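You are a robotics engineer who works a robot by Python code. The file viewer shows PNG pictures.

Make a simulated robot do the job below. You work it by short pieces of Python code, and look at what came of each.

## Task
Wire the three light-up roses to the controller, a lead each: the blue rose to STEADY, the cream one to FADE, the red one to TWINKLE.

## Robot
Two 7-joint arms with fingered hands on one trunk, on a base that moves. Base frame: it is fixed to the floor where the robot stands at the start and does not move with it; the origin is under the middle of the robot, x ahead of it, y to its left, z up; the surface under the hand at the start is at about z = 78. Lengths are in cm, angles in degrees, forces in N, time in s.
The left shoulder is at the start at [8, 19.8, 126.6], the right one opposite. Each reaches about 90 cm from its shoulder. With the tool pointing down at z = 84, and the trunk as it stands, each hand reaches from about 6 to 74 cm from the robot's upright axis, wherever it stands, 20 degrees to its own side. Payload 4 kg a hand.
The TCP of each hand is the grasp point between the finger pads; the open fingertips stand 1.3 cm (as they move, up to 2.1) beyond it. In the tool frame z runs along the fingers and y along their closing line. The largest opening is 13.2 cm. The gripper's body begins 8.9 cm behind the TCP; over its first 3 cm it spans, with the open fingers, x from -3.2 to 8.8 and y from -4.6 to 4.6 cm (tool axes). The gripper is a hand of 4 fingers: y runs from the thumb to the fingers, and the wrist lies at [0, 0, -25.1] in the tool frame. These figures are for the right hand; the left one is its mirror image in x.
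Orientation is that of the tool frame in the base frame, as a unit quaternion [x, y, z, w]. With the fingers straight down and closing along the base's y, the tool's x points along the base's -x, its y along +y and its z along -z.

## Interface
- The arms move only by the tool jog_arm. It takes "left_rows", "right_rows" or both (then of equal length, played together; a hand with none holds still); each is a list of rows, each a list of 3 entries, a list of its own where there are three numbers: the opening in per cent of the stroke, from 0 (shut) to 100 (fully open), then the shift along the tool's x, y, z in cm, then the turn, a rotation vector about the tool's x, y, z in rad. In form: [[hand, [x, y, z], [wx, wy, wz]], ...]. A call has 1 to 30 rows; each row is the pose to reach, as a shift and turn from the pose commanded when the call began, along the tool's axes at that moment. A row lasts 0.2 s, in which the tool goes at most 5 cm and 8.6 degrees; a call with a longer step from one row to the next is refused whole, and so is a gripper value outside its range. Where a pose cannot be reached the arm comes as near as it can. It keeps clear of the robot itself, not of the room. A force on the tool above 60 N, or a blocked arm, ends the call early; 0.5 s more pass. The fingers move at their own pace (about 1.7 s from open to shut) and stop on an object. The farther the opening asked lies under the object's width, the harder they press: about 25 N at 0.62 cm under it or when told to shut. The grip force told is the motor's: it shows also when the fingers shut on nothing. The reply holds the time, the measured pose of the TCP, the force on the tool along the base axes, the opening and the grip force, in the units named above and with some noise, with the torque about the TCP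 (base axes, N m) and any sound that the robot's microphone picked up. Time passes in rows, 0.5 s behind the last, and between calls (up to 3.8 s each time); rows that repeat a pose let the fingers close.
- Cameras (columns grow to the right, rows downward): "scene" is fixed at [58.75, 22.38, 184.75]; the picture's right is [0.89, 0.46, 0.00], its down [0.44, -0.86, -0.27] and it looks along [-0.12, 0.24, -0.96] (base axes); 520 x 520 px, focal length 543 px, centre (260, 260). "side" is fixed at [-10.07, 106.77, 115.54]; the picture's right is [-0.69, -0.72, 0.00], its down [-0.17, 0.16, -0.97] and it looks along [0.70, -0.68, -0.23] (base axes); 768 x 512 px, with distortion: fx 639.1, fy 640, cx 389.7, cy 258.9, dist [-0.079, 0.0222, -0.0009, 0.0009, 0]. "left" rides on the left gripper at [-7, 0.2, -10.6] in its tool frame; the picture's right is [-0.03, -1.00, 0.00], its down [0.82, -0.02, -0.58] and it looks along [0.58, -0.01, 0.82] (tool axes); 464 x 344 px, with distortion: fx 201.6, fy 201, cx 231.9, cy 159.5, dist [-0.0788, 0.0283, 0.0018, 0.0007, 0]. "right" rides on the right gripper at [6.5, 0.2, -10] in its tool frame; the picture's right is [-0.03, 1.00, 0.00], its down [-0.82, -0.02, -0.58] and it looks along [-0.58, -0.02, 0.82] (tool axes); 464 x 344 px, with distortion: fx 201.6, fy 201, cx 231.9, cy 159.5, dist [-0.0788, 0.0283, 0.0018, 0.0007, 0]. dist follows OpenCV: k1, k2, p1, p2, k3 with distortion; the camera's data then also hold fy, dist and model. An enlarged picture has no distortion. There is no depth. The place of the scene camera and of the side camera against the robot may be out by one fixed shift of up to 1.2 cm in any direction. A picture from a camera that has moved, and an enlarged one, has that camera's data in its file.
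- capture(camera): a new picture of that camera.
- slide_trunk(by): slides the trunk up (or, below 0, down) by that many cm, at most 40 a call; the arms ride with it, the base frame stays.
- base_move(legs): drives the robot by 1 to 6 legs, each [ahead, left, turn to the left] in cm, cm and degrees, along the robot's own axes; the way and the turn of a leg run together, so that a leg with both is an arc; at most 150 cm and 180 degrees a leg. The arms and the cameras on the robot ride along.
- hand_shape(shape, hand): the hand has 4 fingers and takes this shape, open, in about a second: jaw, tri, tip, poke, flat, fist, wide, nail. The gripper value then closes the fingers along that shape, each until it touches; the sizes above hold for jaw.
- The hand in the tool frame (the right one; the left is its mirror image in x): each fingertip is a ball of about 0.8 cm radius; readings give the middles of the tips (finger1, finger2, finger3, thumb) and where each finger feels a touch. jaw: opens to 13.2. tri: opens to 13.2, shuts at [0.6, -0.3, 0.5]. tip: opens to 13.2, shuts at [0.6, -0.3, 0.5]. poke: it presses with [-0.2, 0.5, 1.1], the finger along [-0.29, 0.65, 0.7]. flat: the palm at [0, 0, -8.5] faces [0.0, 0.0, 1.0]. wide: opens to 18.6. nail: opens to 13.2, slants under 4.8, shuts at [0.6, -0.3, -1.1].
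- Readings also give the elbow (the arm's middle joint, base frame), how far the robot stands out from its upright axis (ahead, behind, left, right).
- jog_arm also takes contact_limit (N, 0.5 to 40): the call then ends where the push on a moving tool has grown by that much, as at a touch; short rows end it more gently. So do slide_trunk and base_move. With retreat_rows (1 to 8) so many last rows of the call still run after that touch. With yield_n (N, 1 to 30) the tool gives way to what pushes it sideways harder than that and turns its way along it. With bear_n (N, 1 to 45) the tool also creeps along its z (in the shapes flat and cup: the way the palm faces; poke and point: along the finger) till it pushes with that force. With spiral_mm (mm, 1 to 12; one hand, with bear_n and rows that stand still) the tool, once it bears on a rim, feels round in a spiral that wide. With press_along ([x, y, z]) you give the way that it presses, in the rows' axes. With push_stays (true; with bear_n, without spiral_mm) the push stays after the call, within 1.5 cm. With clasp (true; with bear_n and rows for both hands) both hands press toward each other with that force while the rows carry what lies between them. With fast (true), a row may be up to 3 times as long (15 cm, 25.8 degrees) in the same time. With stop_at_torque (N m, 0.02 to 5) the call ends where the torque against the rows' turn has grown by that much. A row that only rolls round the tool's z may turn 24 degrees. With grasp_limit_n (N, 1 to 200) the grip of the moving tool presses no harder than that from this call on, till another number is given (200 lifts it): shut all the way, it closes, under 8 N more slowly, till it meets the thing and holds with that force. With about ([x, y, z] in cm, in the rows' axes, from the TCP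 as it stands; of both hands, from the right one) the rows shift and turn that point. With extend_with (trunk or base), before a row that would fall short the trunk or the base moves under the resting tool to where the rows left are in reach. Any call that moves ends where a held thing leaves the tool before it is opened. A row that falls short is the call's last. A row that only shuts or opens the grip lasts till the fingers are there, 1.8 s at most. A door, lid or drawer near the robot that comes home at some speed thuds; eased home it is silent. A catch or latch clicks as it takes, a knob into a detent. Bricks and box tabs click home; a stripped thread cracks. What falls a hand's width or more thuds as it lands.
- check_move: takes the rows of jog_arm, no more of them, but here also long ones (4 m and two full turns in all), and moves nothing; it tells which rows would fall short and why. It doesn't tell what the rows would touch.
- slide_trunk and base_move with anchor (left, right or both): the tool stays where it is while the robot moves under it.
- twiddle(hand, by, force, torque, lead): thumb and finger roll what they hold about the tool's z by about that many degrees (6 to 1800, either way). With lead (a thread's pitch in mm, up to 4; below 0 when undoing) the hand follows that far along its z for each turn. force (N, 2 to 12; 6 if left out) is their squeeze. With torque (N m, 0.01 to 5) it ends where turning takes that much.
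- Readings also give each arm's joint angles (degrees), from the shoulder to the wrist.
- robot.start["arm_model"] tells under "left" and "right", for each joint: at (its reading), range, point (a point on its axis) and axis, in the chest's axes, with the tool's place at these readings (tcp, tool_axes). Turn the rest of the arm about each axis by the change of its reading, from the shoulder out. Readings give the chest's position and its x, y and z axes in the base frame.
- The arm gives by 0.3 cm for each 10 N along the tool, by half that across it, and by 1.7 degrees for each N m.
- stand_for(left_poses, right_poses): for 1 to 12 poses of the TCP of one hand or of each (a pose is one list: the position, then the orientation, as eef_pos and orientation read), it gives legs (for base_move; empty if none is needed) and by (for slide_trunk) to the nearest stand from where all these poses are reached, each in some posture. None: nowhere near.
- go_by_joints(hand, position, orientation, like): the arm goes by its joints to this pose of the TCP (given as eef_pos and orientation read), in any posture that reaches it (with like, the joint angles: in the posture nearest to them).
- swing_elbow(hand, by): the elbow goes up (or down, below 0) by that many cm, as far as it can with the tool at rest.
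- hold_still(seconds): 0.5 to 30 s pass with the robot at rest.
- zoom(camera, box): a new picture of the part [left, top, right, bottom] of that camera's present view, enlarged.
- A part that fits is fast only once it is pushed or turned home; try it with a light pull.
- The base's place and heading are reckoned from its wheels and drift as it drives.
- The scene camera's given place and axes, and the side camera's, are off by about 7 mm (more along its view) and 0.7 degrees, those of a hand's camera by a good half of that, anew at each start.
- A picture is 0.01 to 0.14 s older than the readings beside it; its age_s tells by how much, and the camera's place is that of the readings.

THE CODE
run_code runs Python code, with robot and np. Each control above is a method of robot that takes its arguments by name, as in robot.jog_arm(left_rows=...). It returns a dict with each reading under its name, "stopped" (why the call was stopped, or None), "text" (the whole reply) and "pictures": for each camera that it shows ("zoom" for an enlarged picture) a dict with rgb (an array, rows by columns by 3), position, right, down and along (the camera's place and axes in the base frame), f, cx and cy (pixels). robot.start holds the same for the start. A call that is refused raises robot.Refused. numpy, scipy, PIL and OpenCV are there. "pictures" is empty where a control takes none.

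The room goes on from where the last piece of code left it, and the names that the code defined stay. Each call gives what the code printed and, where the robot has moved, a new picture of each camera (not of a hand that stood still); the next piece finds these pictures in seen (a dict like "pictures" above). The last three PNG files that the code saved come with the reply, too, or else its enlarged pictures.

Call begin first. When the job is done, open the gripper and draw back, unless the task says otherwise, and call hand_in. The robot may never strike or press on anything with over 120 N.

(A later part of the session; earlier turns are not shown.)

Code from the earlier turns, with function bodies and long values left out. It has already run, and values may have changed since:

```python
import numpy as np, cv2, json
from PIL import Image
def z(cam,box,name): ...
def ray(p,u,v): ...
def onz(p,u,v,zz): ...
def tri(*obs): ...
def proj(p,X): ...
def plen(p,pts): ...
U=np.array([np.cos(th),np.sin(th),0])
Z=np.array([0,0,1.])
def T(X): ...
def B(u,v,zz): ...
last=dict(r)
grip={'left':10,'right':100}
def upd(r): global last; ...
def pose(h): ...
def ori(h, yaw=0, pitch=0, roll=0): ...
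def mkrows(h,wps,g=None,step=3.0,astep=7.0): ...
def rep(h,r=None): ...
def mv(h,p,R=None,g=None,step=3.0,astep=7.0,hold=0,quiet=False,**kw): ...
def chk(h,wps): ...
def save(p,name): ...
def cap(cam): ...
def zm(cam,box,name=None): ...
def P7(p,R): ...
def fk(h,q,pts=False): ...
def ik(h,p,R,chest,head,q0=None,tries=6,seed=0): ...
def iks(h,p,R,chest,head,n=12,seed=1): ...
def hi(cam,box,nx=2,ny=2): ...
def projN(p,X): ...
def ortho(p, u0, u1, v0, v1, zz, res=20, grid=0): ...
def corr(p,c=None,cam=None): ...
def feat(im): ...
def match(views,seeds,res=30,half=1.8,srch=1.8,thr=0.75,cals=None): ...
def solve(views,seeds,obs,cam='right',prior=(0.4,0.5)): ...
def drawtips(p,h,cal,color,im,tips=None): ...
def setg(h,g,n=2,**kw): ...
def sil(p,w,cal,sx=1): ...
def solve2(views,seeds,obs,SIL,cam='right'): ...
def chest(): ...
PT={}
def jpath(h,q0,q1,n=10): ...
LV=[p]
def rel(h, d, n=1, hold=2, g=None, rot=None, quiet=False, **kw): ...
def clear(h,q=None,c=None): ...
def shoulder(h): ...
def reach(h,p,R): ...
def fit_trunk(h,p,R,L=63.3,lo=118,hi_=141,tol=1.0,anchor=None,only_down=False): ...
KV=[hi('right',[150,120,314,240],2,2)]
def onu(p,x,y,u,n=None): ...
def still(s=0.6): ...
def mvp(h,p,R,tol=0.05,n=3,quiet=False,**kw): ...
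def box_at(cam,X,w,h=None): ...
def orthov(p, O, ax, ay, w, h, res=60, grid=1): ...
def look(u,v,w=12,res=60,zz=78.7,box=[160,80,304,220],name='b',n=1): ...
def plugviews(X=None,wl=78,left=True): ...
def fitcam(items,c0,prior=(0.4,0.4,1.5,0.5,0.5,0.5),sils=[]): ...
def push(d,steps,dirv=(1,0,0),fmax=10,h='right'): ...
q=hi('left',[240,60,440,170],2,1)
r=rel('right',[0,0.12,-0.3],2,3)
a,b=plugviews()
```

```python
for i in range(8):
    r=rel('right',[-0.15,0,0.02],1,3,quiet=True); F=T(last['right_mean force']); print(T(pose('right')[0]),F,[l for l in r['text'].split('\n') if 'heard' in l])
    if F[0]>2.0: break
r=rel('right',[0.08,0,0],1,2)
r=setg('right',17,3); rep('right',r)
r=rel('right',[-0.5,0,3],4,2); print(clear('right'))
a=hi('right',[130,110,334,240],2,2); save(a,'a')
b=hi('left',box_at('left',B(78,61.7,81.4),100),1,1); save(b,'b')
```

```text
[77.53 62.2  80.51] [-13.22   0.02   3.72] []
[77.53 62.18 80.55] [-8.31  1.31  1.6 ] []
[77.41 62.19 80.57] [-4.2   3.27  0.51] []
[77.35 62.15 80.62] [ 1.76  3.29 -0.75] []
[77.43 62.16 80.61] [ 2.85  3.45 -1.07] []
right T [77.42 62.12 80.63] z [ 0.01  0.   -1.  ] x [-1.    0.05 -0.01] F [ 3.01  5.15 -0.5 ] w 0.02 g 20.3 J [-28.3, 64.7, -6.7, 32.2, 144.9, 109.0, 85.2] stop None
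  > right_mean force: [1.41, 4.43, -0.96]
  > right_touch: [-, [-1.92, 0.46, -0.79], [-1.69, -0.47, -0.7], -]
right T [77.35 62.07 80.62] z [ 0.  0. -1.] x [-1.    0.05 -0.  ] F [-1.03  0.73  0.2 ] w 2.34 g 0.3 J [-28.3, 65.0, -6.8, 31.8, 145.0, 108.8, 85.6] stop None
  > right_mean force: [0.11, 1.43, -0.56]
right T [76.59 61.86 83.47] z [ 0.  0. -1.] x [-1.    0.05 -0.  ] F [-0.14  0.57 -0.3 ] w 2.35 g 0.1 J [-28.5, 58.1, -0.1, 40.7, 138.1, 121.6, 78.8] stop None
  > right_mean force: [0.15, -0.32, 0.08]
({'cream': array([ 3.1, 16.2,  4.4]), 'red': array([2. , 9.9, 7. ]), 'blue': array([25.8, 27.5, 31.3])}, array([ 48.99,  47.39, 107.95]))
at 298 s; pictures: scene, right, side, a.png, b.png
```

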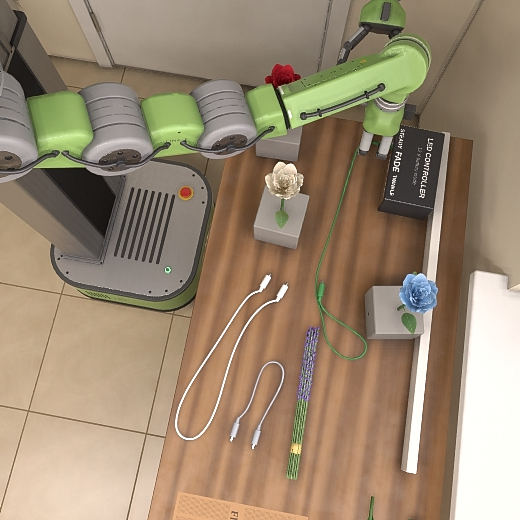

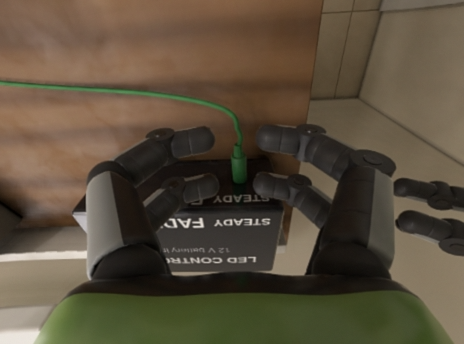

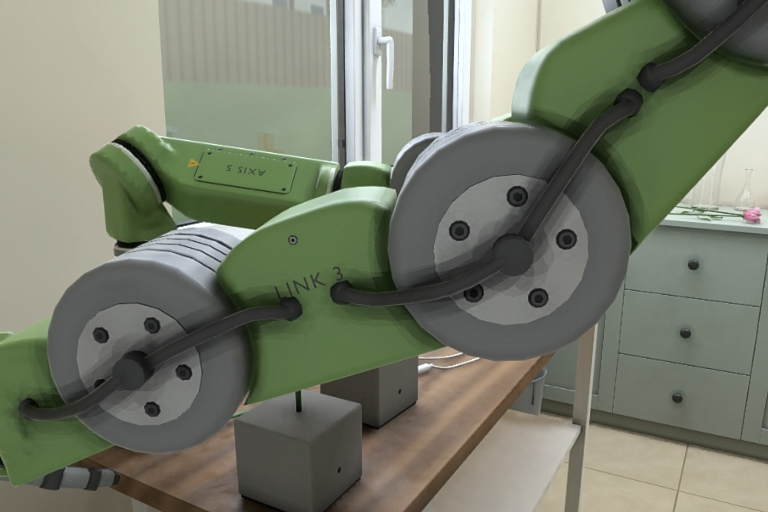

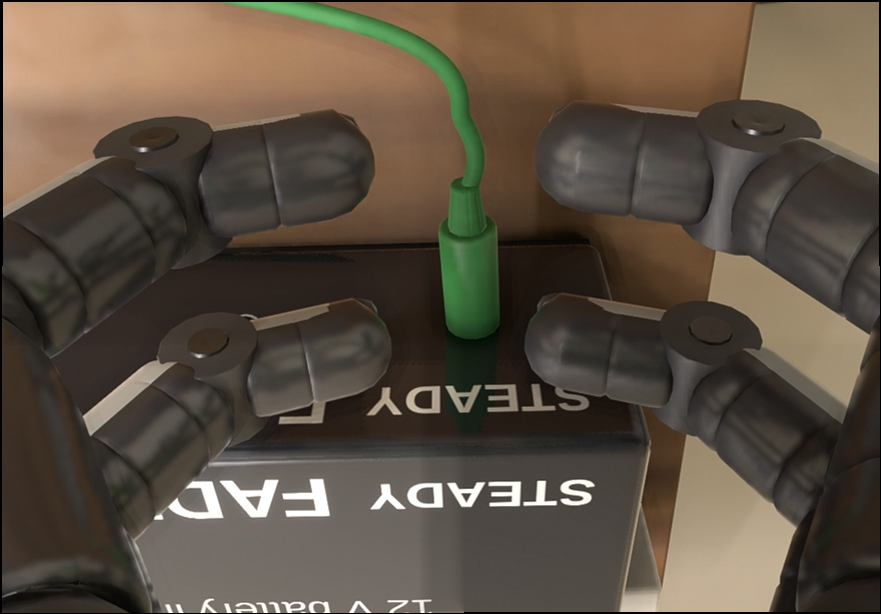

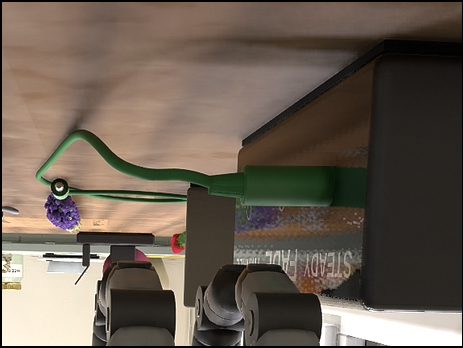

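```python
r=upd(robot.slide_trunk(by=4))
mv('right',B(73.5,55,87),ori('right',0),g=35,hold=1); print(clear('right'),T(chest()[0]))
r=upd(robot.slide_trunk(by=10,anchor='right')); print(clear('right'),T(chest()[0])); rep('left')
mvp('right',B(73.5,54,84),ori('right',0)); print(clear('right'),T(chest()[0]))
a=hi('right',[170,140,300,240],2,1); save(a,'a'); KV.append(a)
b=hi('left',box_at('left',B(80,56,81.4),90),1,1); save(b,'b'); LV.append(b)
```

```text
right T [73.18 54.55 87.14] z [ 0.  0. -1.] x [-1.  0.  0.] F [-0.23  0.28 -0.6 ] w 4.76 g 0.1 J [-23.5, 36.3, 15.4, 58.5, 124.4, 142.3, 57.3] stop None
({'cream': array([1.3, 8.8, 5.3]), 'red': array([ 5. ,  7.8, 11.2]), 'blue': array([22.5, 21.7, 32.1])}, array([ 45.49,  43.07, 105.4 ])) [ 14.64  53.27 126.44]
({'cream': array([ 6. ,  8.8, 10.5]), 'red': array([ 7.9,  7.9, 15.3]), 'blue': array([22.6, 21.7, 34.4])}, array([ 44.75,  42.72, 113.54])) [ 14.72  53.27 136.26]
left T [74.48 74.77 99.53] z [ 0.   -0.88 -0.47] x [ 0.   -0.47  0.88] F [ 0.82 -0.04  1.6 ] w 11.18 g 0.1 J [25.8, 38.4, 22.2, 23.9, 111.7, -139.9, -143.5] stop None
right T [73.28 53.8  84.12] z [-0.  0. -1.] x [-1. -0.  0.] F [0.12 0.07 0.8 ] w 4.76 g 0.2 J [-22.7, 39.0, 4.2, 46.3, 145.2, 108.7, 76.7] stop None
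  > right_mean force: [-0.02, -0.07, -0.29]
({'cream': array([ 4.3,  8.5, 10.2]), 'red': array([ 6.7,  8.4, 15.2]), 'blue': array([20.8, 20.9, 34. ])}, array([ 45.09,  42.48, 113.51])) [ 14.71  53.26 136.26]
at 307 s; pictures: scene, right, left, side, a.png, b.png
```

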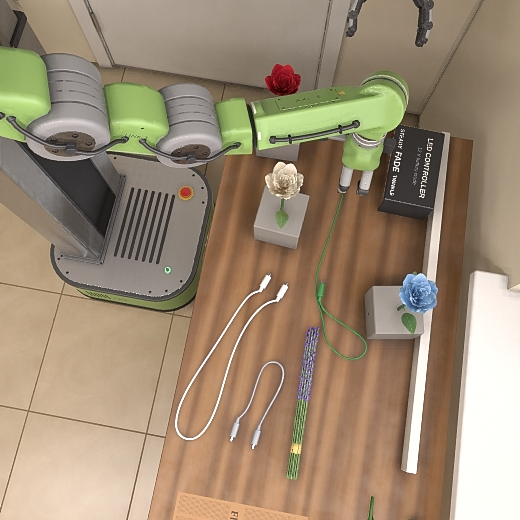

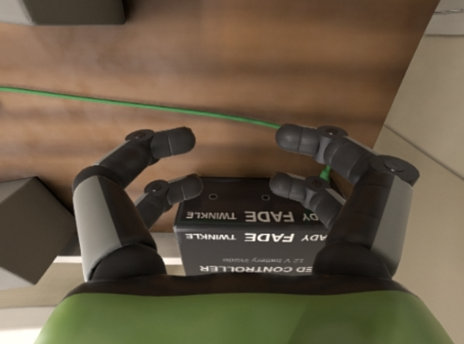

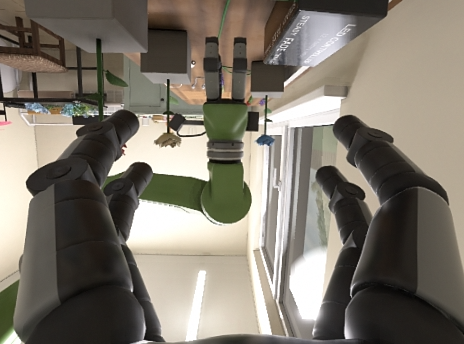

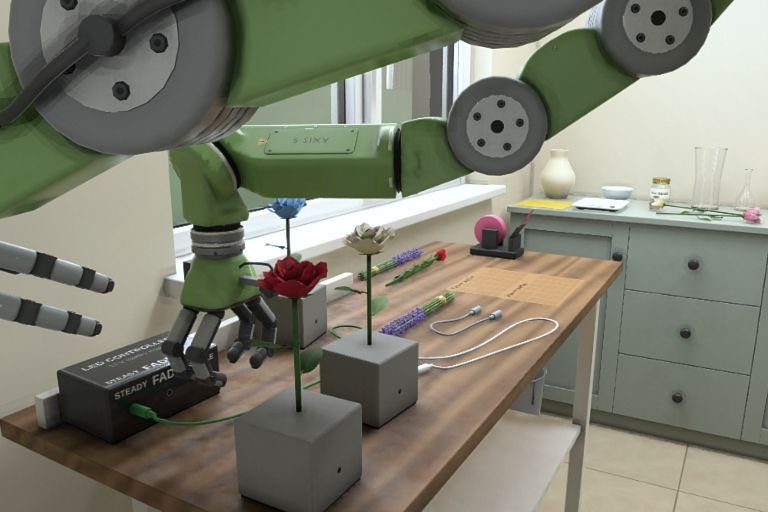

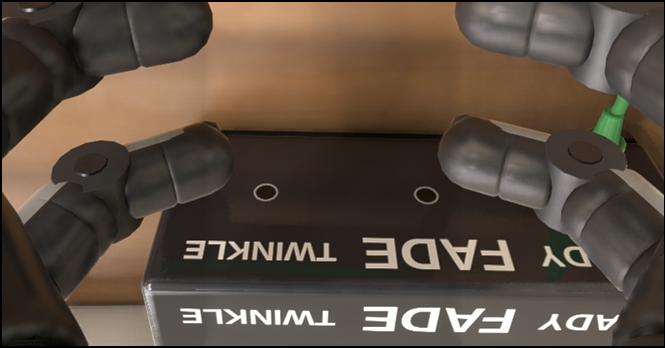

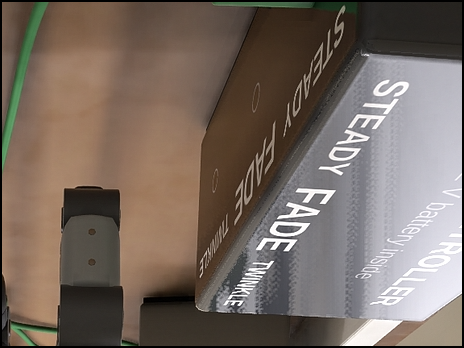

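```python
A,Bc=corr(KV[-1]),corr(LV[-1])
for k,(x,y) in {'fade':((426.5,195),(255.5,97)),'twinkle':((266,192),(215,181))}.items():
    X,e=tri((A,*x),(Bc,*y)); PT[k]=onz(A,*x,81.38); print(k,T(X),e,T(PT[k]))
d=T(PT['fade']-PT['twinkle']); print(np.degrees(np.arctan2(-d[0],d[1])))
setg('right',17,2)
mv('right',B(72.6,54,86),ori('right',0),hold=1,quiet=True)
r=upd(robot.slide_trunk(by=2))
mv('right',B(72.6,54,87),ori('right',90),hold=1); print(clear('right'),T(chest()[0]))
mv('right',B(72.5,40,86),ori('right',90),hold=1,quiet=True)
mvp('right',B(71.5,26,84),ori('right',90)); print(clear('right'),T(chest()[0]))
p=hi('right',[40,20,340,220],2,2); save(p,'a'); BV=[p]
Image.fromarray(ortho(corr(p),65,83,18,36,78.65,45,1)).save('b.png')
```

```text
fade [80.24 56.65 81.39] [0.03, 0.03] [80.29 56.65 81.38]
twinkle [79.94 51.51 81.45] [0.01, 0.01] [80.01 51.5  81.38]
-3.0850746281039036
right T [72.45 54.07 87.21] z [ 0.  0. -1.] x [-0. -1. -0.] F [-0.04  0.22  0.1 ] w 2.13 g 0.0 J [-23.2, 32.4, 14.0, 45.7, 143.5, 112.2, -14.2] stop None
({'cream': array([ 6.6,  7.8, 12.1]), 'red': array([ 8.4,  7.4, 16.8]), 'blue': array([22.4, 21.4, 35.4])}, array([ 44.  ,  42.27, 115.12])) [ 14.67  53.25 138.2 ]
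right T [71.3  25.94 83.99] z [ 0. -0. -1.] x [ 0. -1.  0.] F [-0.36  0.53  0.4 ] w 2.12 g 0.1 J [7.8, 19.1, 20.2, 53.0, 143.3, 112.3, -45.5] stop None
  > right_mean force: [-0.36, 0.15, -0.38]
({'cream': array([ 7.7, 10.6, 15. ]), 'red': array([23.8, 28.6, 25.6]), 'blue': array([ 6.4,  4.7, 34.6])}, array([ 40.92,  30.47, 111.65])) [ 14.71  53.28 138.19]
at 319 s; pictures: scene, right, left, side, a.png, b.png
```

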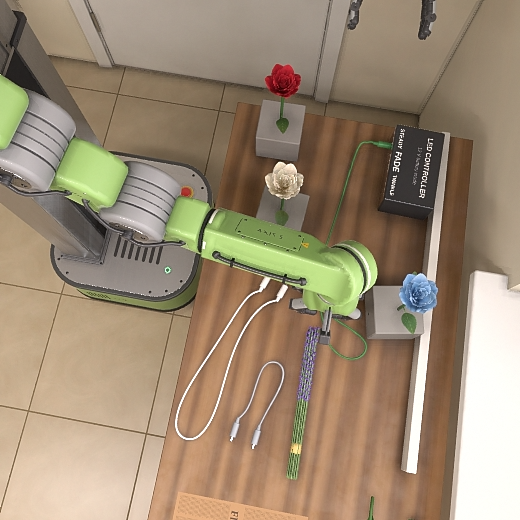

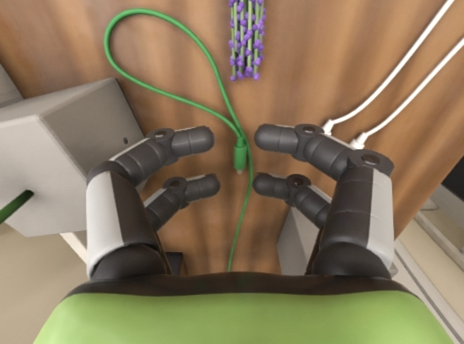

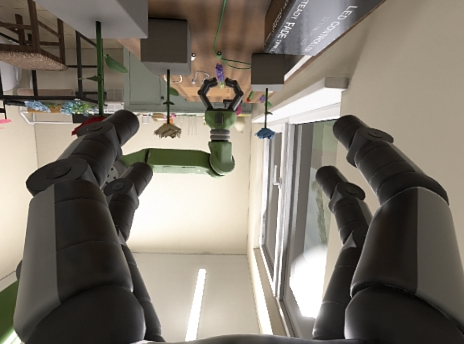

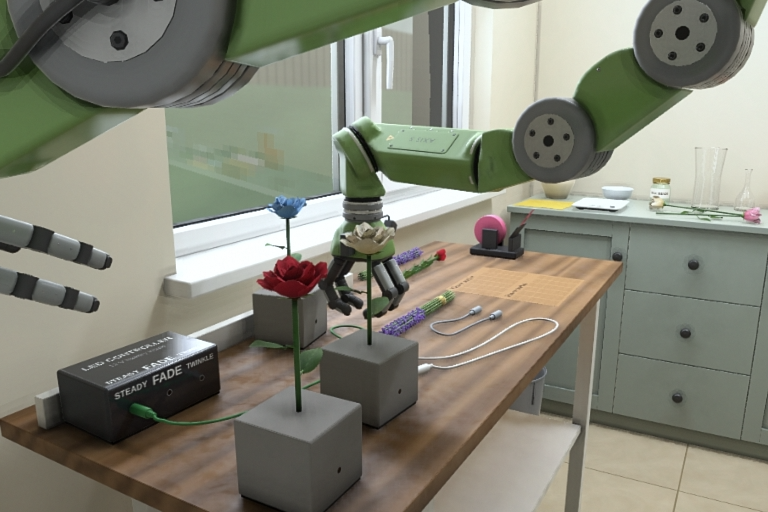

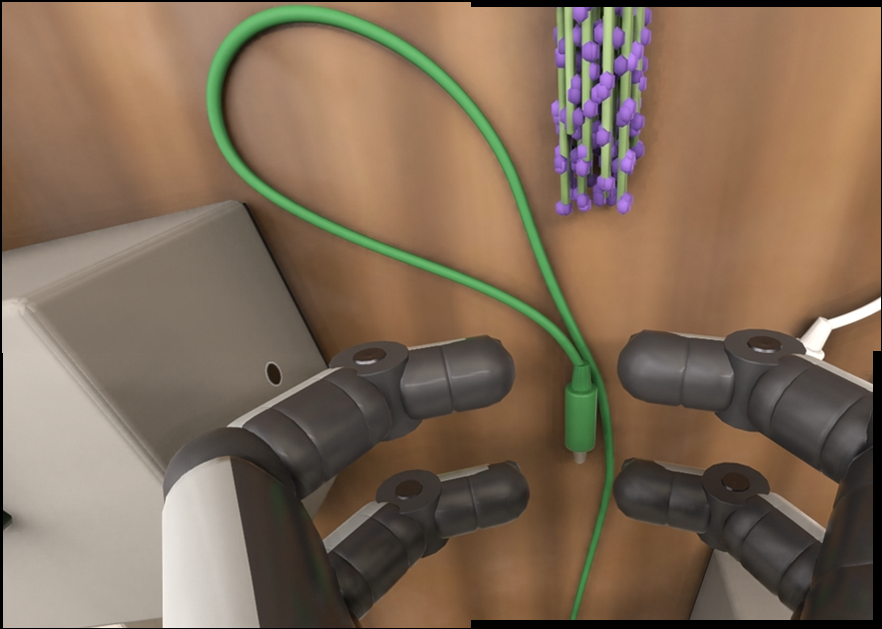

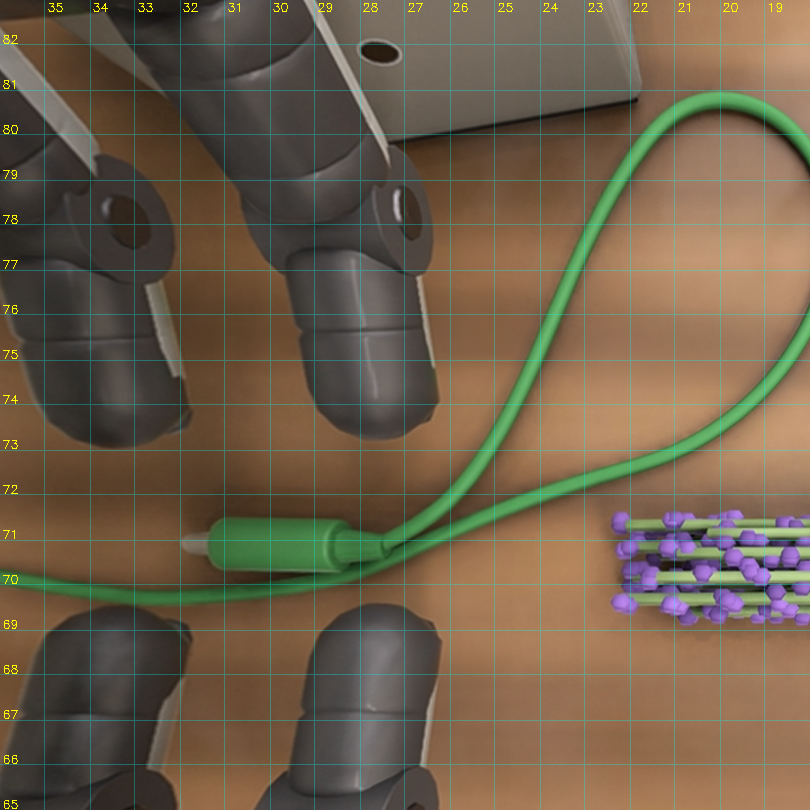

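```python
def nailpick(u,v,yaw,g=19,lift=3.0,name='a'):
    # (u,v): TCP place
    Rg=ori('right',yaw)
    setg('right',g,2)
    mvp('right',B(u,v,80.2),Rg,quiet=True,n=2)
    mvp('right',B(u,v,78.5),Rg,quiet=True,n=2); print('reach',np.linalg.norm(reach('right',B(u,v,77.6),Rg)),clear('right')[0])
    r=rel('right',[0,0,-1.2],12,2,contact_limit=3)
    if pose('right')[0][2]>77.95: print('stopped high'); return False
    grip['right']=0
    r=upd(robot.jog_arm(right_rows=[[0,[0,0,0],[0,0,0]]]*4,bear_n=3,grasp_limit_n=6)); rep('right',r)
    ims=[hi('right',[190,110,284,220],1,1)['rgb']]
    r=rel('right',[0,0,lift],4,1,quiet=True)
    r=setg('right',0,4,grasp_limit_n=20); rep('right',r); print(last['right_fingertips'])
    ims.append(hi('right',[190,110,284,220],1,1)['rgb'])
    Image.fromarray(np.hstack([i[:340] for i in ims])).save(name+'.png'); return True
nailpick(71.05,27.8,95,g=20)
```

```text
reach 60.65654516892715 {'cream': array([ 4.3,  8.8, 14. ]), 'red': array([21.7, 26.7, 24.6]), 'blue': array([ 3.9,  4.9, 34.1])}
right T [71.21 27.88 77.65] z [-0. -0. -1.] x [ 0.09 -1.    0.  ] F [-0.11  0.34  0.  ] w 2.59 g 0.1 J [5.4, 24.6, 11.0, 45.6, 150.4, 97.2, -40.9] stop stopped in row 12 (right hand): the force on the tool changed by as much as was asked; the commanded pose now lies on the row's line, as far along as the tool got
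  > stopped in row 12 (right hand): the force on the tool changed by as much as was asked; the commanded pose now lies on the row's line, as far along as the tool got
right T [71.13 27.79 77.78] z [-0. -0. -1.] x [ 0.09 -1.    0.  ] F [-0.15 -0.16  2.6 ] w 0.31 g 6.2 J [5.5, 24.5, 11.0, 45.6, 150.4, 97.2, -41.0] stop None
  > right_mean force: [-0.84, -0.14, 3.77]
  > right_touch: [-, [-1.91, 0.62, -0.92], [-1.8, -0.59, -1.05], -]
right T [71.14 27.71 80.7 ] z [ 0.  0. -1.] x [ 0.09 -1.    0.  ] F [ 0.36 -0.53  0.  ] w 0.11 g 19.6 J [5.5, 20.7, 16.1, 50.2, 146.8, 105.2, -44.6] stop None
  > right_mean force: [-0.07, -0.26, -0.18]
  > right_touch: [-, [-1.92, 0.54, -1.07], [-1.77, -0.59, -1.1], -]
[[1.88, 0.6, -1.07], [-1.85, 1.13, -1.21], [-1.8, -1.04, -1.23], [1.88, -0.77, -1.1]]
at 332 s; pictures: scene, right, side, a.png
```

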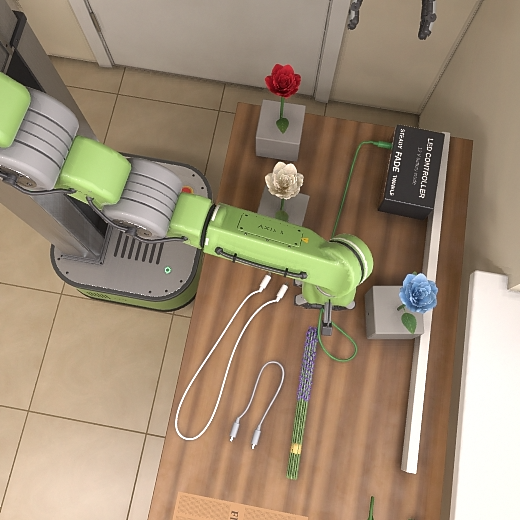

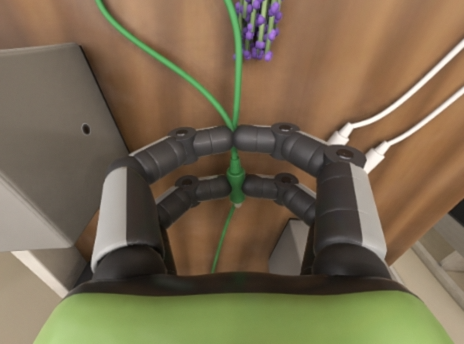

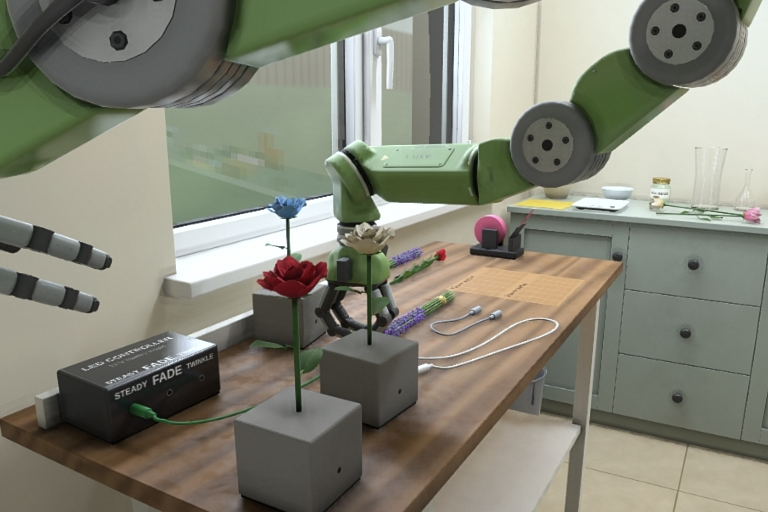

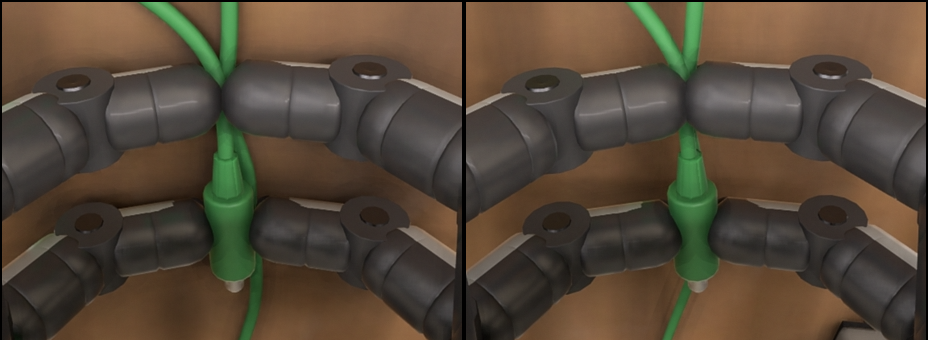

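```python
ims=[]
r=setg('right',4.0,4); rep('right',r); print(last['right_fingertips'])
ims.append(hi('right',[190,90,284,220],1,1)['rgb'])
r=rel('right',[0,0,1.0],2,3)
ims.append(hi('right',[190,90,284,220],1,1)['rgb'])
Image.fromarray(np.hstack([i[:340] for i in ims])).save('a.png')
zm('left',box_at('left',B(71,28,81.5),50),'c')
```

```text
right T [71.14 27.71 80.7 ] z [ 0.  0. -1.] x [ 0.09 -1.    0.  ] F [ 0.57  0.14 -0.2 ] w 0.61 g 0.0 J [5.5, 20.7, 16.1, 50.2, 146.8, 105.2, -44.6] stop None
  > right_mean force: [-0.03, 0.25, -0.2]
  > right_touch: [-, [-1.87, 0.58, -0.91], [-1.9, -0.6, -0.76], -]
[[1.82, 1.16, -1.11], [-1.81, 1.22, -0.94], [-1.77, -1.15, -1.0], [1.82, -1.02, -1.1]]
right T [71.03 27.83 81.59] z [-0. -0. -1.] x [ 0.09 -1.    0.  ] F [ 0.65  0.43 -0.4 ] w 0.6 g 0.0 J [5.5, 19.6, 17.7, 51.5, 145.7, 107.5, -45.7] stop None
  > right_mean force: [-0.03, -0.1, -0.07]
  > right_touch: [-, [-1.94, 0.56, -0.92], [-1.84, -0.63, -0.89], -]
at 335 s; pictures: scene, right, side, a.png, c.png
```

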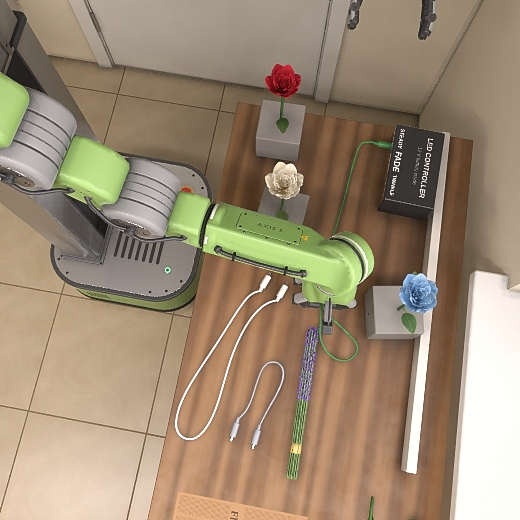

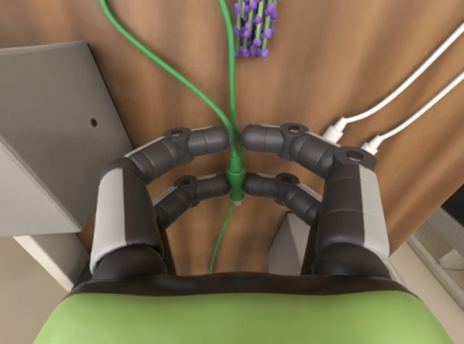

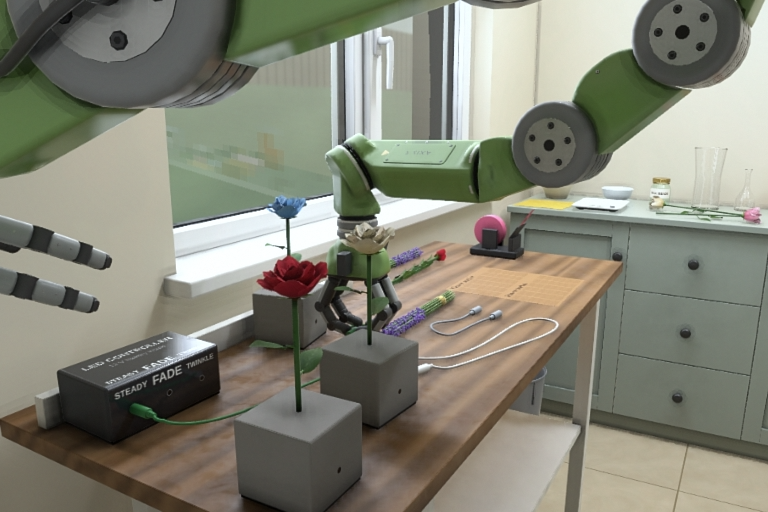

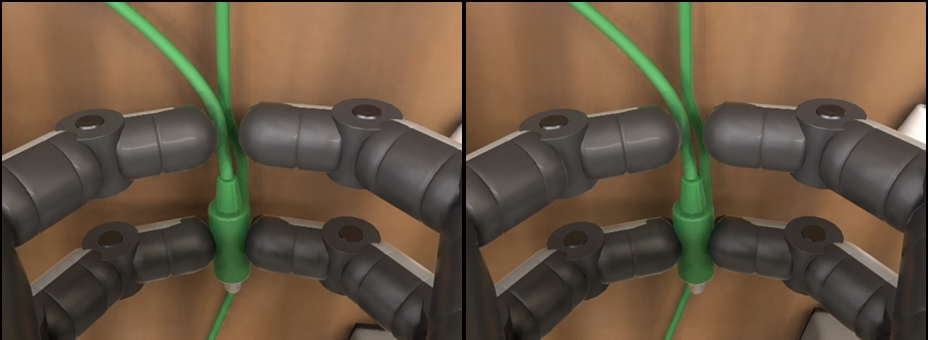

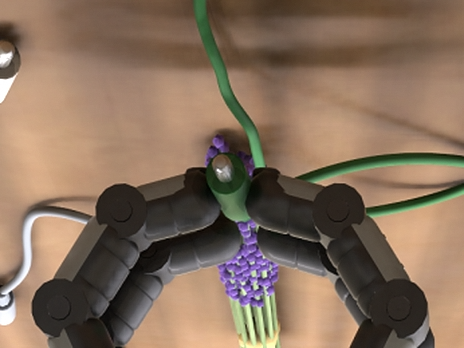

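```python
r=setg('right',0,4,grasp_limit_n=20); rep('right',r); print(last['right_fingertips'])
BV.append(hi('right',[50,80,150,160],1,1)); save(BV[-1],'c')
mv('right',B(72.3,26.5,82),ori('right',60),step=1,astep=5,hold=1,quiet=True)
mvp('right',B(73,25.3,81),ori('right',8),astep=5); print(clear('right'),T(chest()[0]))
a,b=plugviews(wl=45); save(b,'b')
c=hi('right',[140,130,340,270],2,2); BV.append(c); save(c,'a')
```

```text
right T [71.03 27.83 81.59] z [ 0.  0. -1.] x [ 0.09 -1.    0.  ] F [ 0.11  0.38 -0.1 ] w 0.14 g 20.6 J [5.5, 19.6, 17.7, 51.5, 145.7, 107.5, -45.7] stop None
  > right_mean force: [0.35, 0.15, -0.18]
  > right_touch: [-, [-1.85, 0.52, -0.77], [-1.7, -0.5, -0.83], -]
[[1.79, 0.47, -1.32], [-1.74, 1.18, -1.02], [-1.73, -1.1, -1.05], [1.73, -0.61, -1.37]]
right T [72.91 25.28 81.04] z [ 0. -0. -1.] x [-0.99 -0.13 -0.  ] F [-0.76 -0.09  0.2 ] w 0.14 g 20.0 J [8.0, 28.7, 8.2, 48.7, 147.6, 102.9, 41.5] stop None
  > right_mean force: [-0.07, 0.45, -0.25]
  > right_touch: [-, [-1.96, 0.47, -0.8], [-1.86, -0.46, -0.76], -]
({'cream': array([ 7. , 11.9, 14. ]), 'red': array([23.8, 29.7, 25.3]), 'blue': array([ 3.3,  3.1, 32.8])}, array([ 42.99,  30.01, 112.23])) [ 14.71  53.21 138.18]
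at 344 s; pictures: scene, right, side, c.png, b.png, a.png
```

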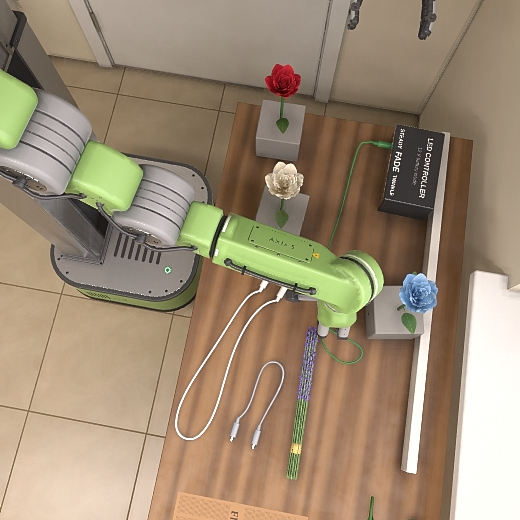

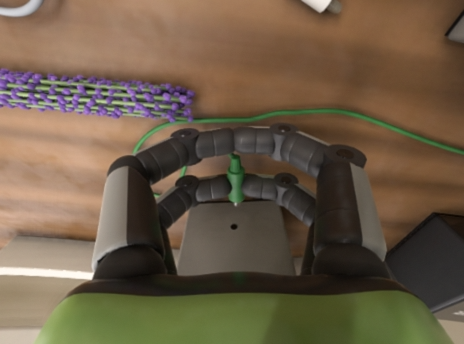

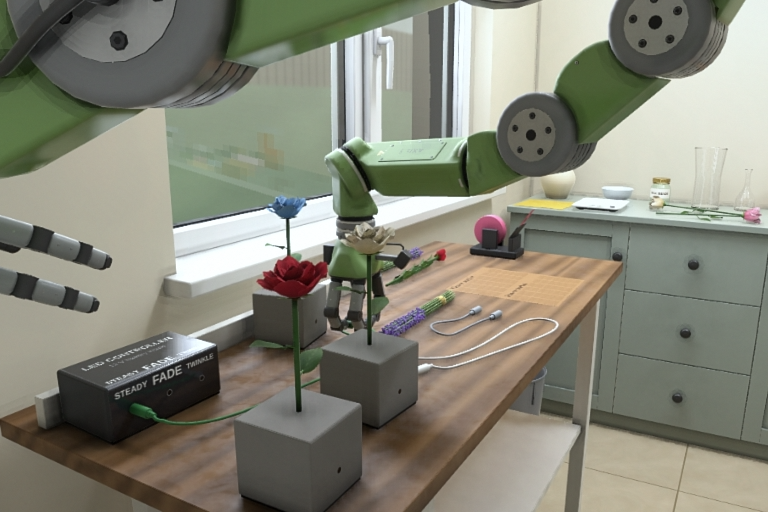

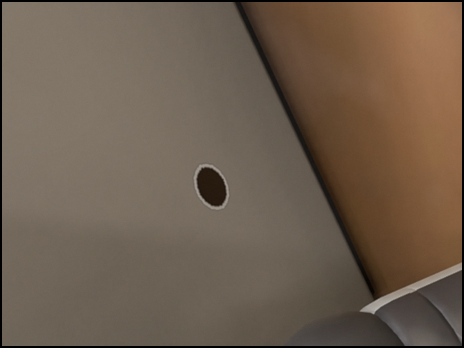

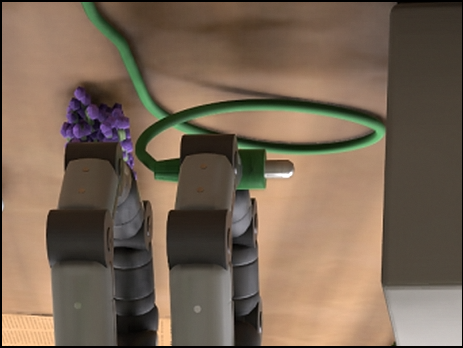

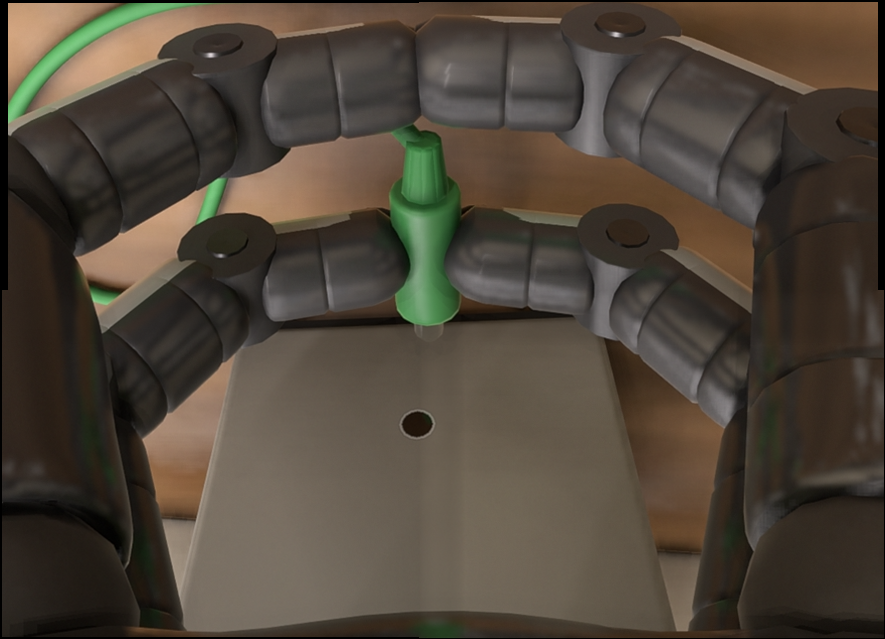

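```python
C=[corr(p) for p in BV]
X,e=tri((C[0],273.5,374),(C[1],211.5,187),(C[2],417,424)); print(T(X),e); PT['blue']=X
e1,e2=onz(C[2],280,329,78.3),onz(C[2],575,318,78.3); d=T(e2-e1); print(T(e1),T(e2),np.degrees(np.arctan2(-d[0],d[1])))
e1,e2=onz(C[1],237,3,78.3),onz(C[1],372,298,78.3); d=T(e2-e1); print(T(e1),T(e2),np.degrees(np.arctan2(-d[0],d[1])))
def plugfit(a,b,pa,pb):
    A,Bc=corr(a),corr(b); P,R=a['pose']; o={}
    for k,x,y in zip(('relief','tip'),pa,pb):
        X,e=tri((A,*x),(Bc,*y)); o[k]=X; print(k,T(X),e,R.inv().apply(X-P))
    d=T(o['tip']-o['relief']); print('len',np.linalg.norm(d).round(2),'yaw',np.degrees(np.arctan2(d[1],d[0])).round(1),'pitch',np.degrees(np.arcsin(d[2]/np.linalg.norm(d))).round(1))
    return R.inv().apply(o['tip']-P),R.inv().apply(o['relief']-P)
tip,rl=plugfit(BV[2],b,[(421,141),(429,333)],[(156,170),(294,169.5)])
```

```text
[80.07 26.   81.4 ] [0.04, 0.07, 0.11]
[80.74 22.59 78.3 ] [79.58 29.81 78.3 ] 9.106163829291287
[80.66 23.88 78.3 ] [79.64 30.23 78.3 ] 9.15110693342845
relief [72.28 25.12 81.86] [0.01, 0.01] [ 0.64 -0.08 -0.82]
tip [76.71 25.76 81.84] [0.07, 0.07] [-3.83 -0.04 -0.79]
len 4.47 yaw 8.2 pitch -0.3
at 344 s; pictures: none, as the robot has not moved
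```

```python
def nvec(yaw): return B(np.cos(np.radians(yaw)),np.sin(np.radians(yaw)),0)
Ri=ori('right',9.0); n=nvec(9.1)
mvp('right',PT['blue']-0.45*n-Ri.apply(tip),Ri,step=0.6); print(clear('right'),np.linalg.norm(reach('right',*pose('right'))))
def aim(S,n,name='a'):
    still(0.5); a=hi('right',[205,160,270,235],1,1); A=corr(a); P,R=a['pose']; Xt=P+R.apply(tip)
    foot=Xt+n*((S-Xt)@n)
    im=cv2.resize(a['rgb'],None,fx=2,fy=2,interpolation=cv2.INTER_CUBIC)
    for X,c in((Xt,(255,0,0)),(S,(0,255,255)),(foot,(255,255,0))):
        x,y=projN(A,X)*2; cv2.drawMarker(im,(int(x),int(y)),c,cv2.MARKER_CROSS,12,1)
    Image.fromarray(im).save(name+'.png'); print('tip',T(Xt),projN(A,Xt)*2,'socket',T(S),projN(A,S)*2,'foot',projN(A,foot)*2)
    return a
a=aim(PT['blue'],n)
zm('side',box_at('side',PT['blue'],100),'b')
```

```text
right T [75.84 25.19 80.67] z [-0. -0. -1.] x [-0.99 -0.16  0.  ] F [-0.18  0.79 -0.6 ] w 0.14 g 19.8 J [7.6, 40.7, 1.4, 36.8, 151.6, 93.9, 44.3] stop None
  > right_mean force: [-0.18, -0.04, 0.08]
  > right_touch: [-, [-1.87, 0.51, -0.8], [-1.69, -0.4, -0.78], -]
({'cream': array([ 8.1, 13.9, 13.8]), 'red': array([24.5, 31.1, 25.6]), 'blue': array([ 0.8,  0.1, 30.2])}, array([ 46.86,  29.58, 115.46])) 63.18442244847472
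tip [79.63 25.77 81.47] [469.6  396.01] socket [80.07 26.   81.4 ] [486.96 425.6 ] foot [470.13 431.52]
at 350 s; pictures: scene, right, side, a.png, b.png
```

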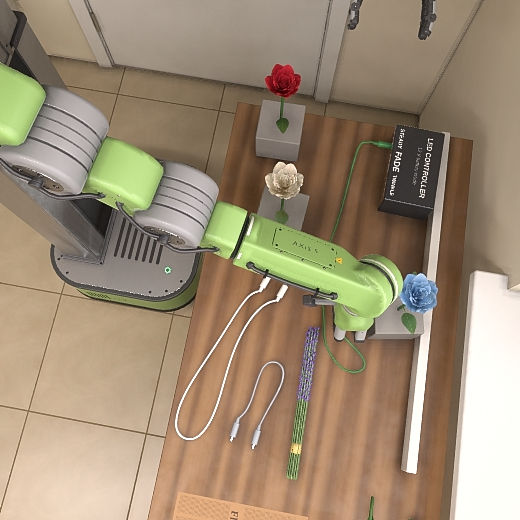

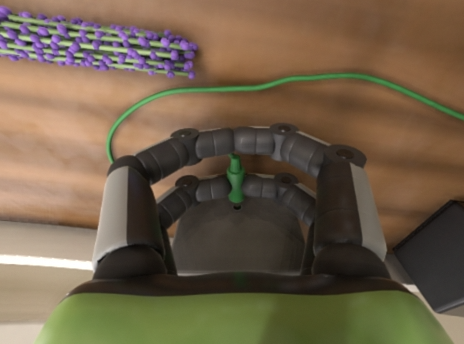

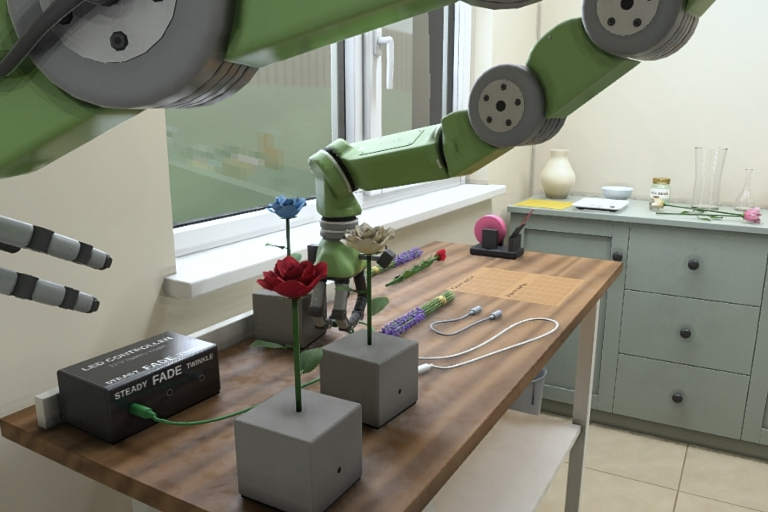

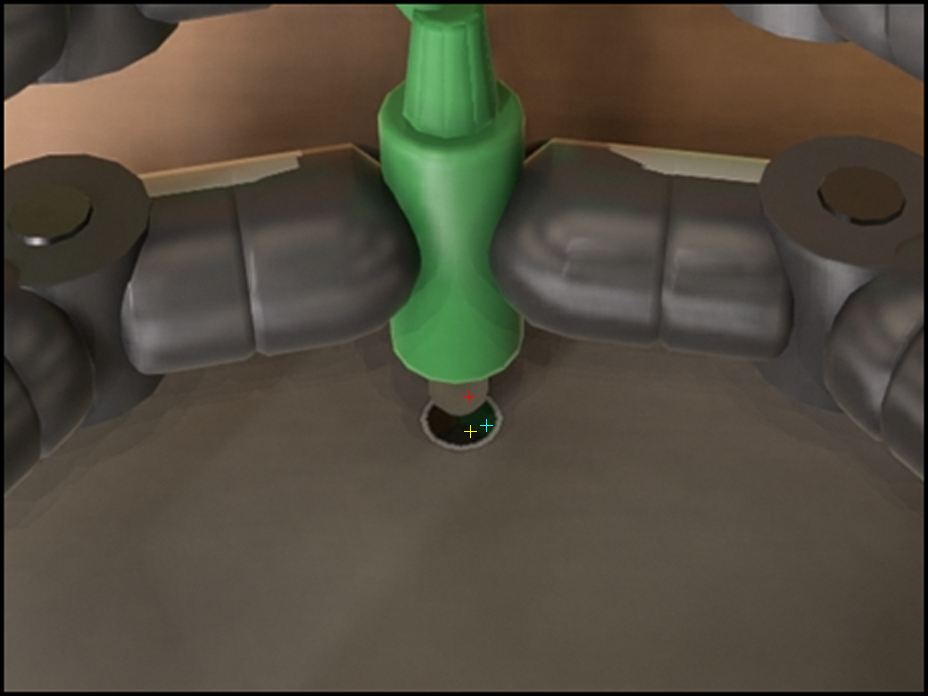

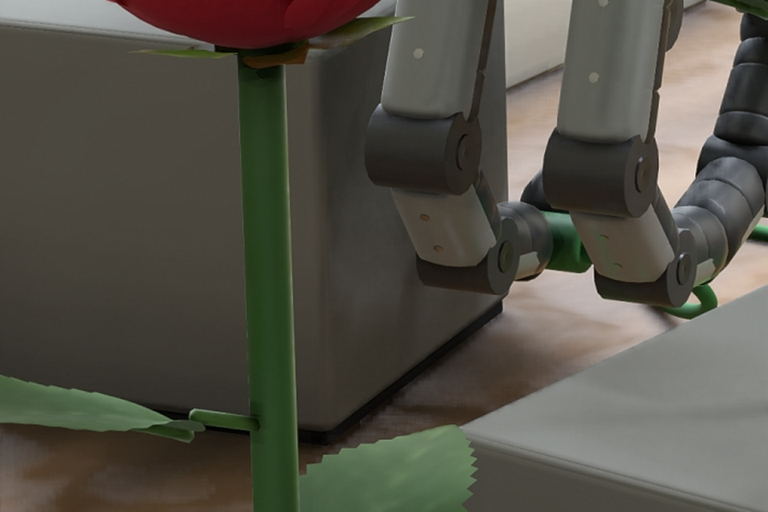

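```python
r=rel('right',[0,0,-0.1],1,2)
q=hi('left',box_at('left',B(80,26,96),110),2,2)
im=orthov(corr(q),B(80,26,97),U,Z,24,20,40,1); Image.fromarray(im).save('a.png')
zm('scene',[340,240,450,350],'b')
```

```text
right T [75.82 25.2  80.64] z [ 0. -0. -1.] x [-0.99 -0.16 -0.  ] F [ 0.17 -0.47 -0.1 ] w 0.14 g 20.2 J [7.6, 40.7, 1.4, 36.8, 151.7, 93.9, 44.3] stop None
  > right_mean force: [-0.21, 0.53, 0.02]
  > right_touch: [-, [-1.94, 0.45, -0.81], [-1.84, -0.51, -0.81], -]
at 351 s; pictures: scene, side, a.png, b.png
```

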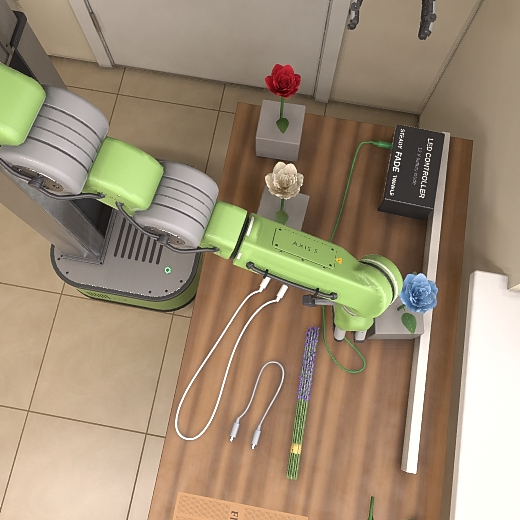

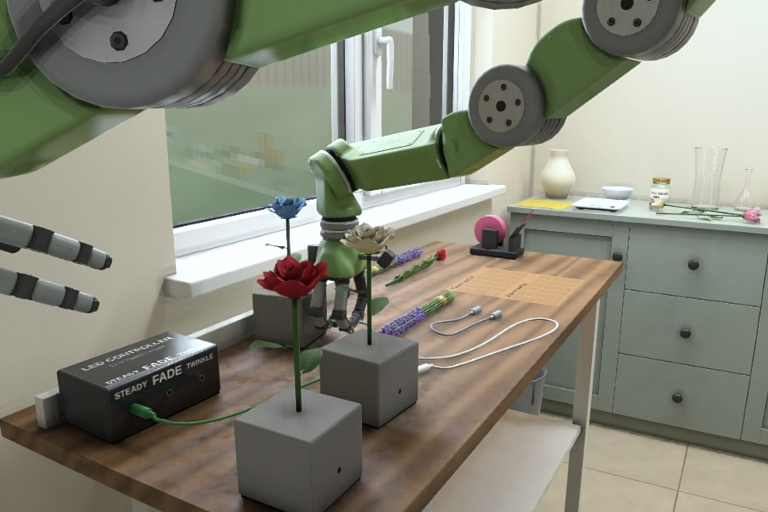

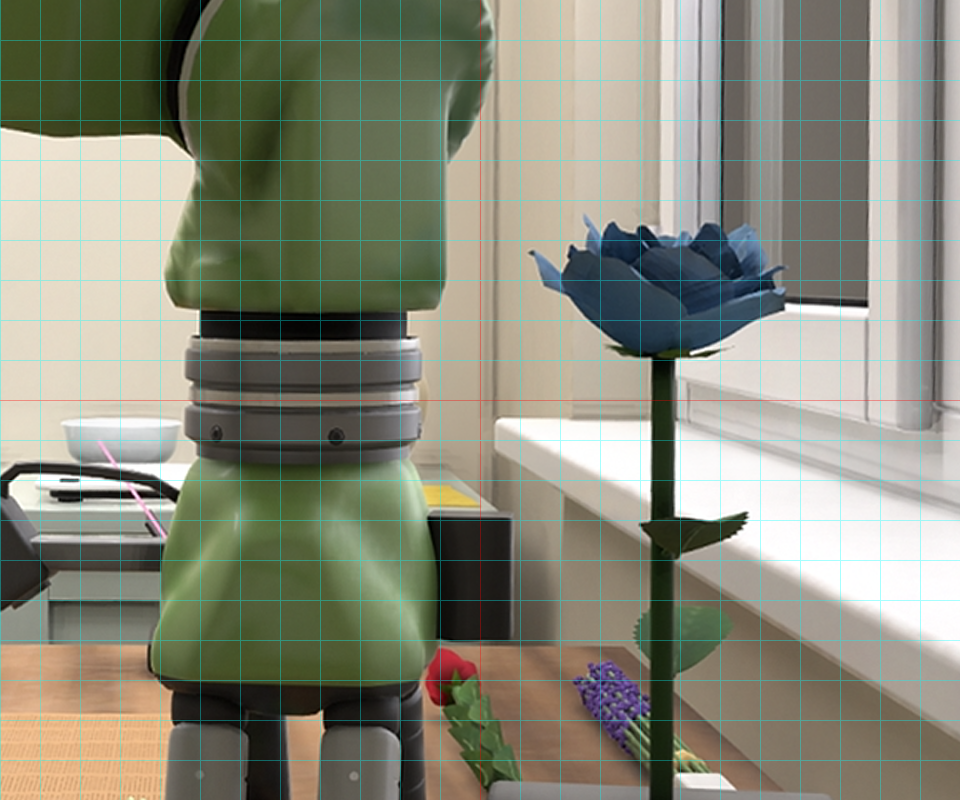

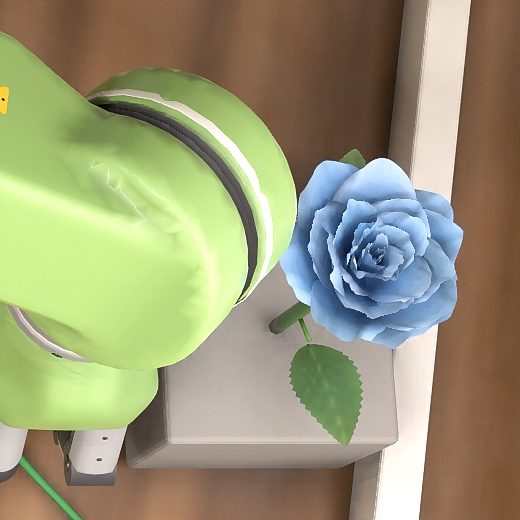

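```python
r=upd(robot.slide_trunk(by=-3.5,anchor='right')); rep('right',r); print(clear('right'),np.linalg.norm(reach('right',*pose('right'))))
a=aim(PT['blue'],n)
```

```text
right T [75.85 25.22 80.68] z [ 0. -0. -1.] x [-0.99 -0.16 -0.  ] F [ 0.53  0.36 -0.2 ] w 0.14 g 19.8 J [7.6, 36.4, 5.0, 45.6, 146.9, 104.8, 39.5] stop None
  > right_touch: [-, [-1.95, 0.47, -0.83], [-1.82, -0.54, -0.81], -]
({'cream': array([ 6.7, 13.9, 11.6]), 'red': array([23.5, 31.1, 24.1]), 'blue': array([ 0.7,  0.1, 29.7])}, array([ 45.88,  29.73, 111.17])) 61.39064136580101
tip [79.61 25.77 81.43] [469.36 396.81] socket [80.07 26.   81.4 ] [486.13 430.94] foot [469.93 433.66]
at 352 s; pictures: scene, left, side, a.png
```

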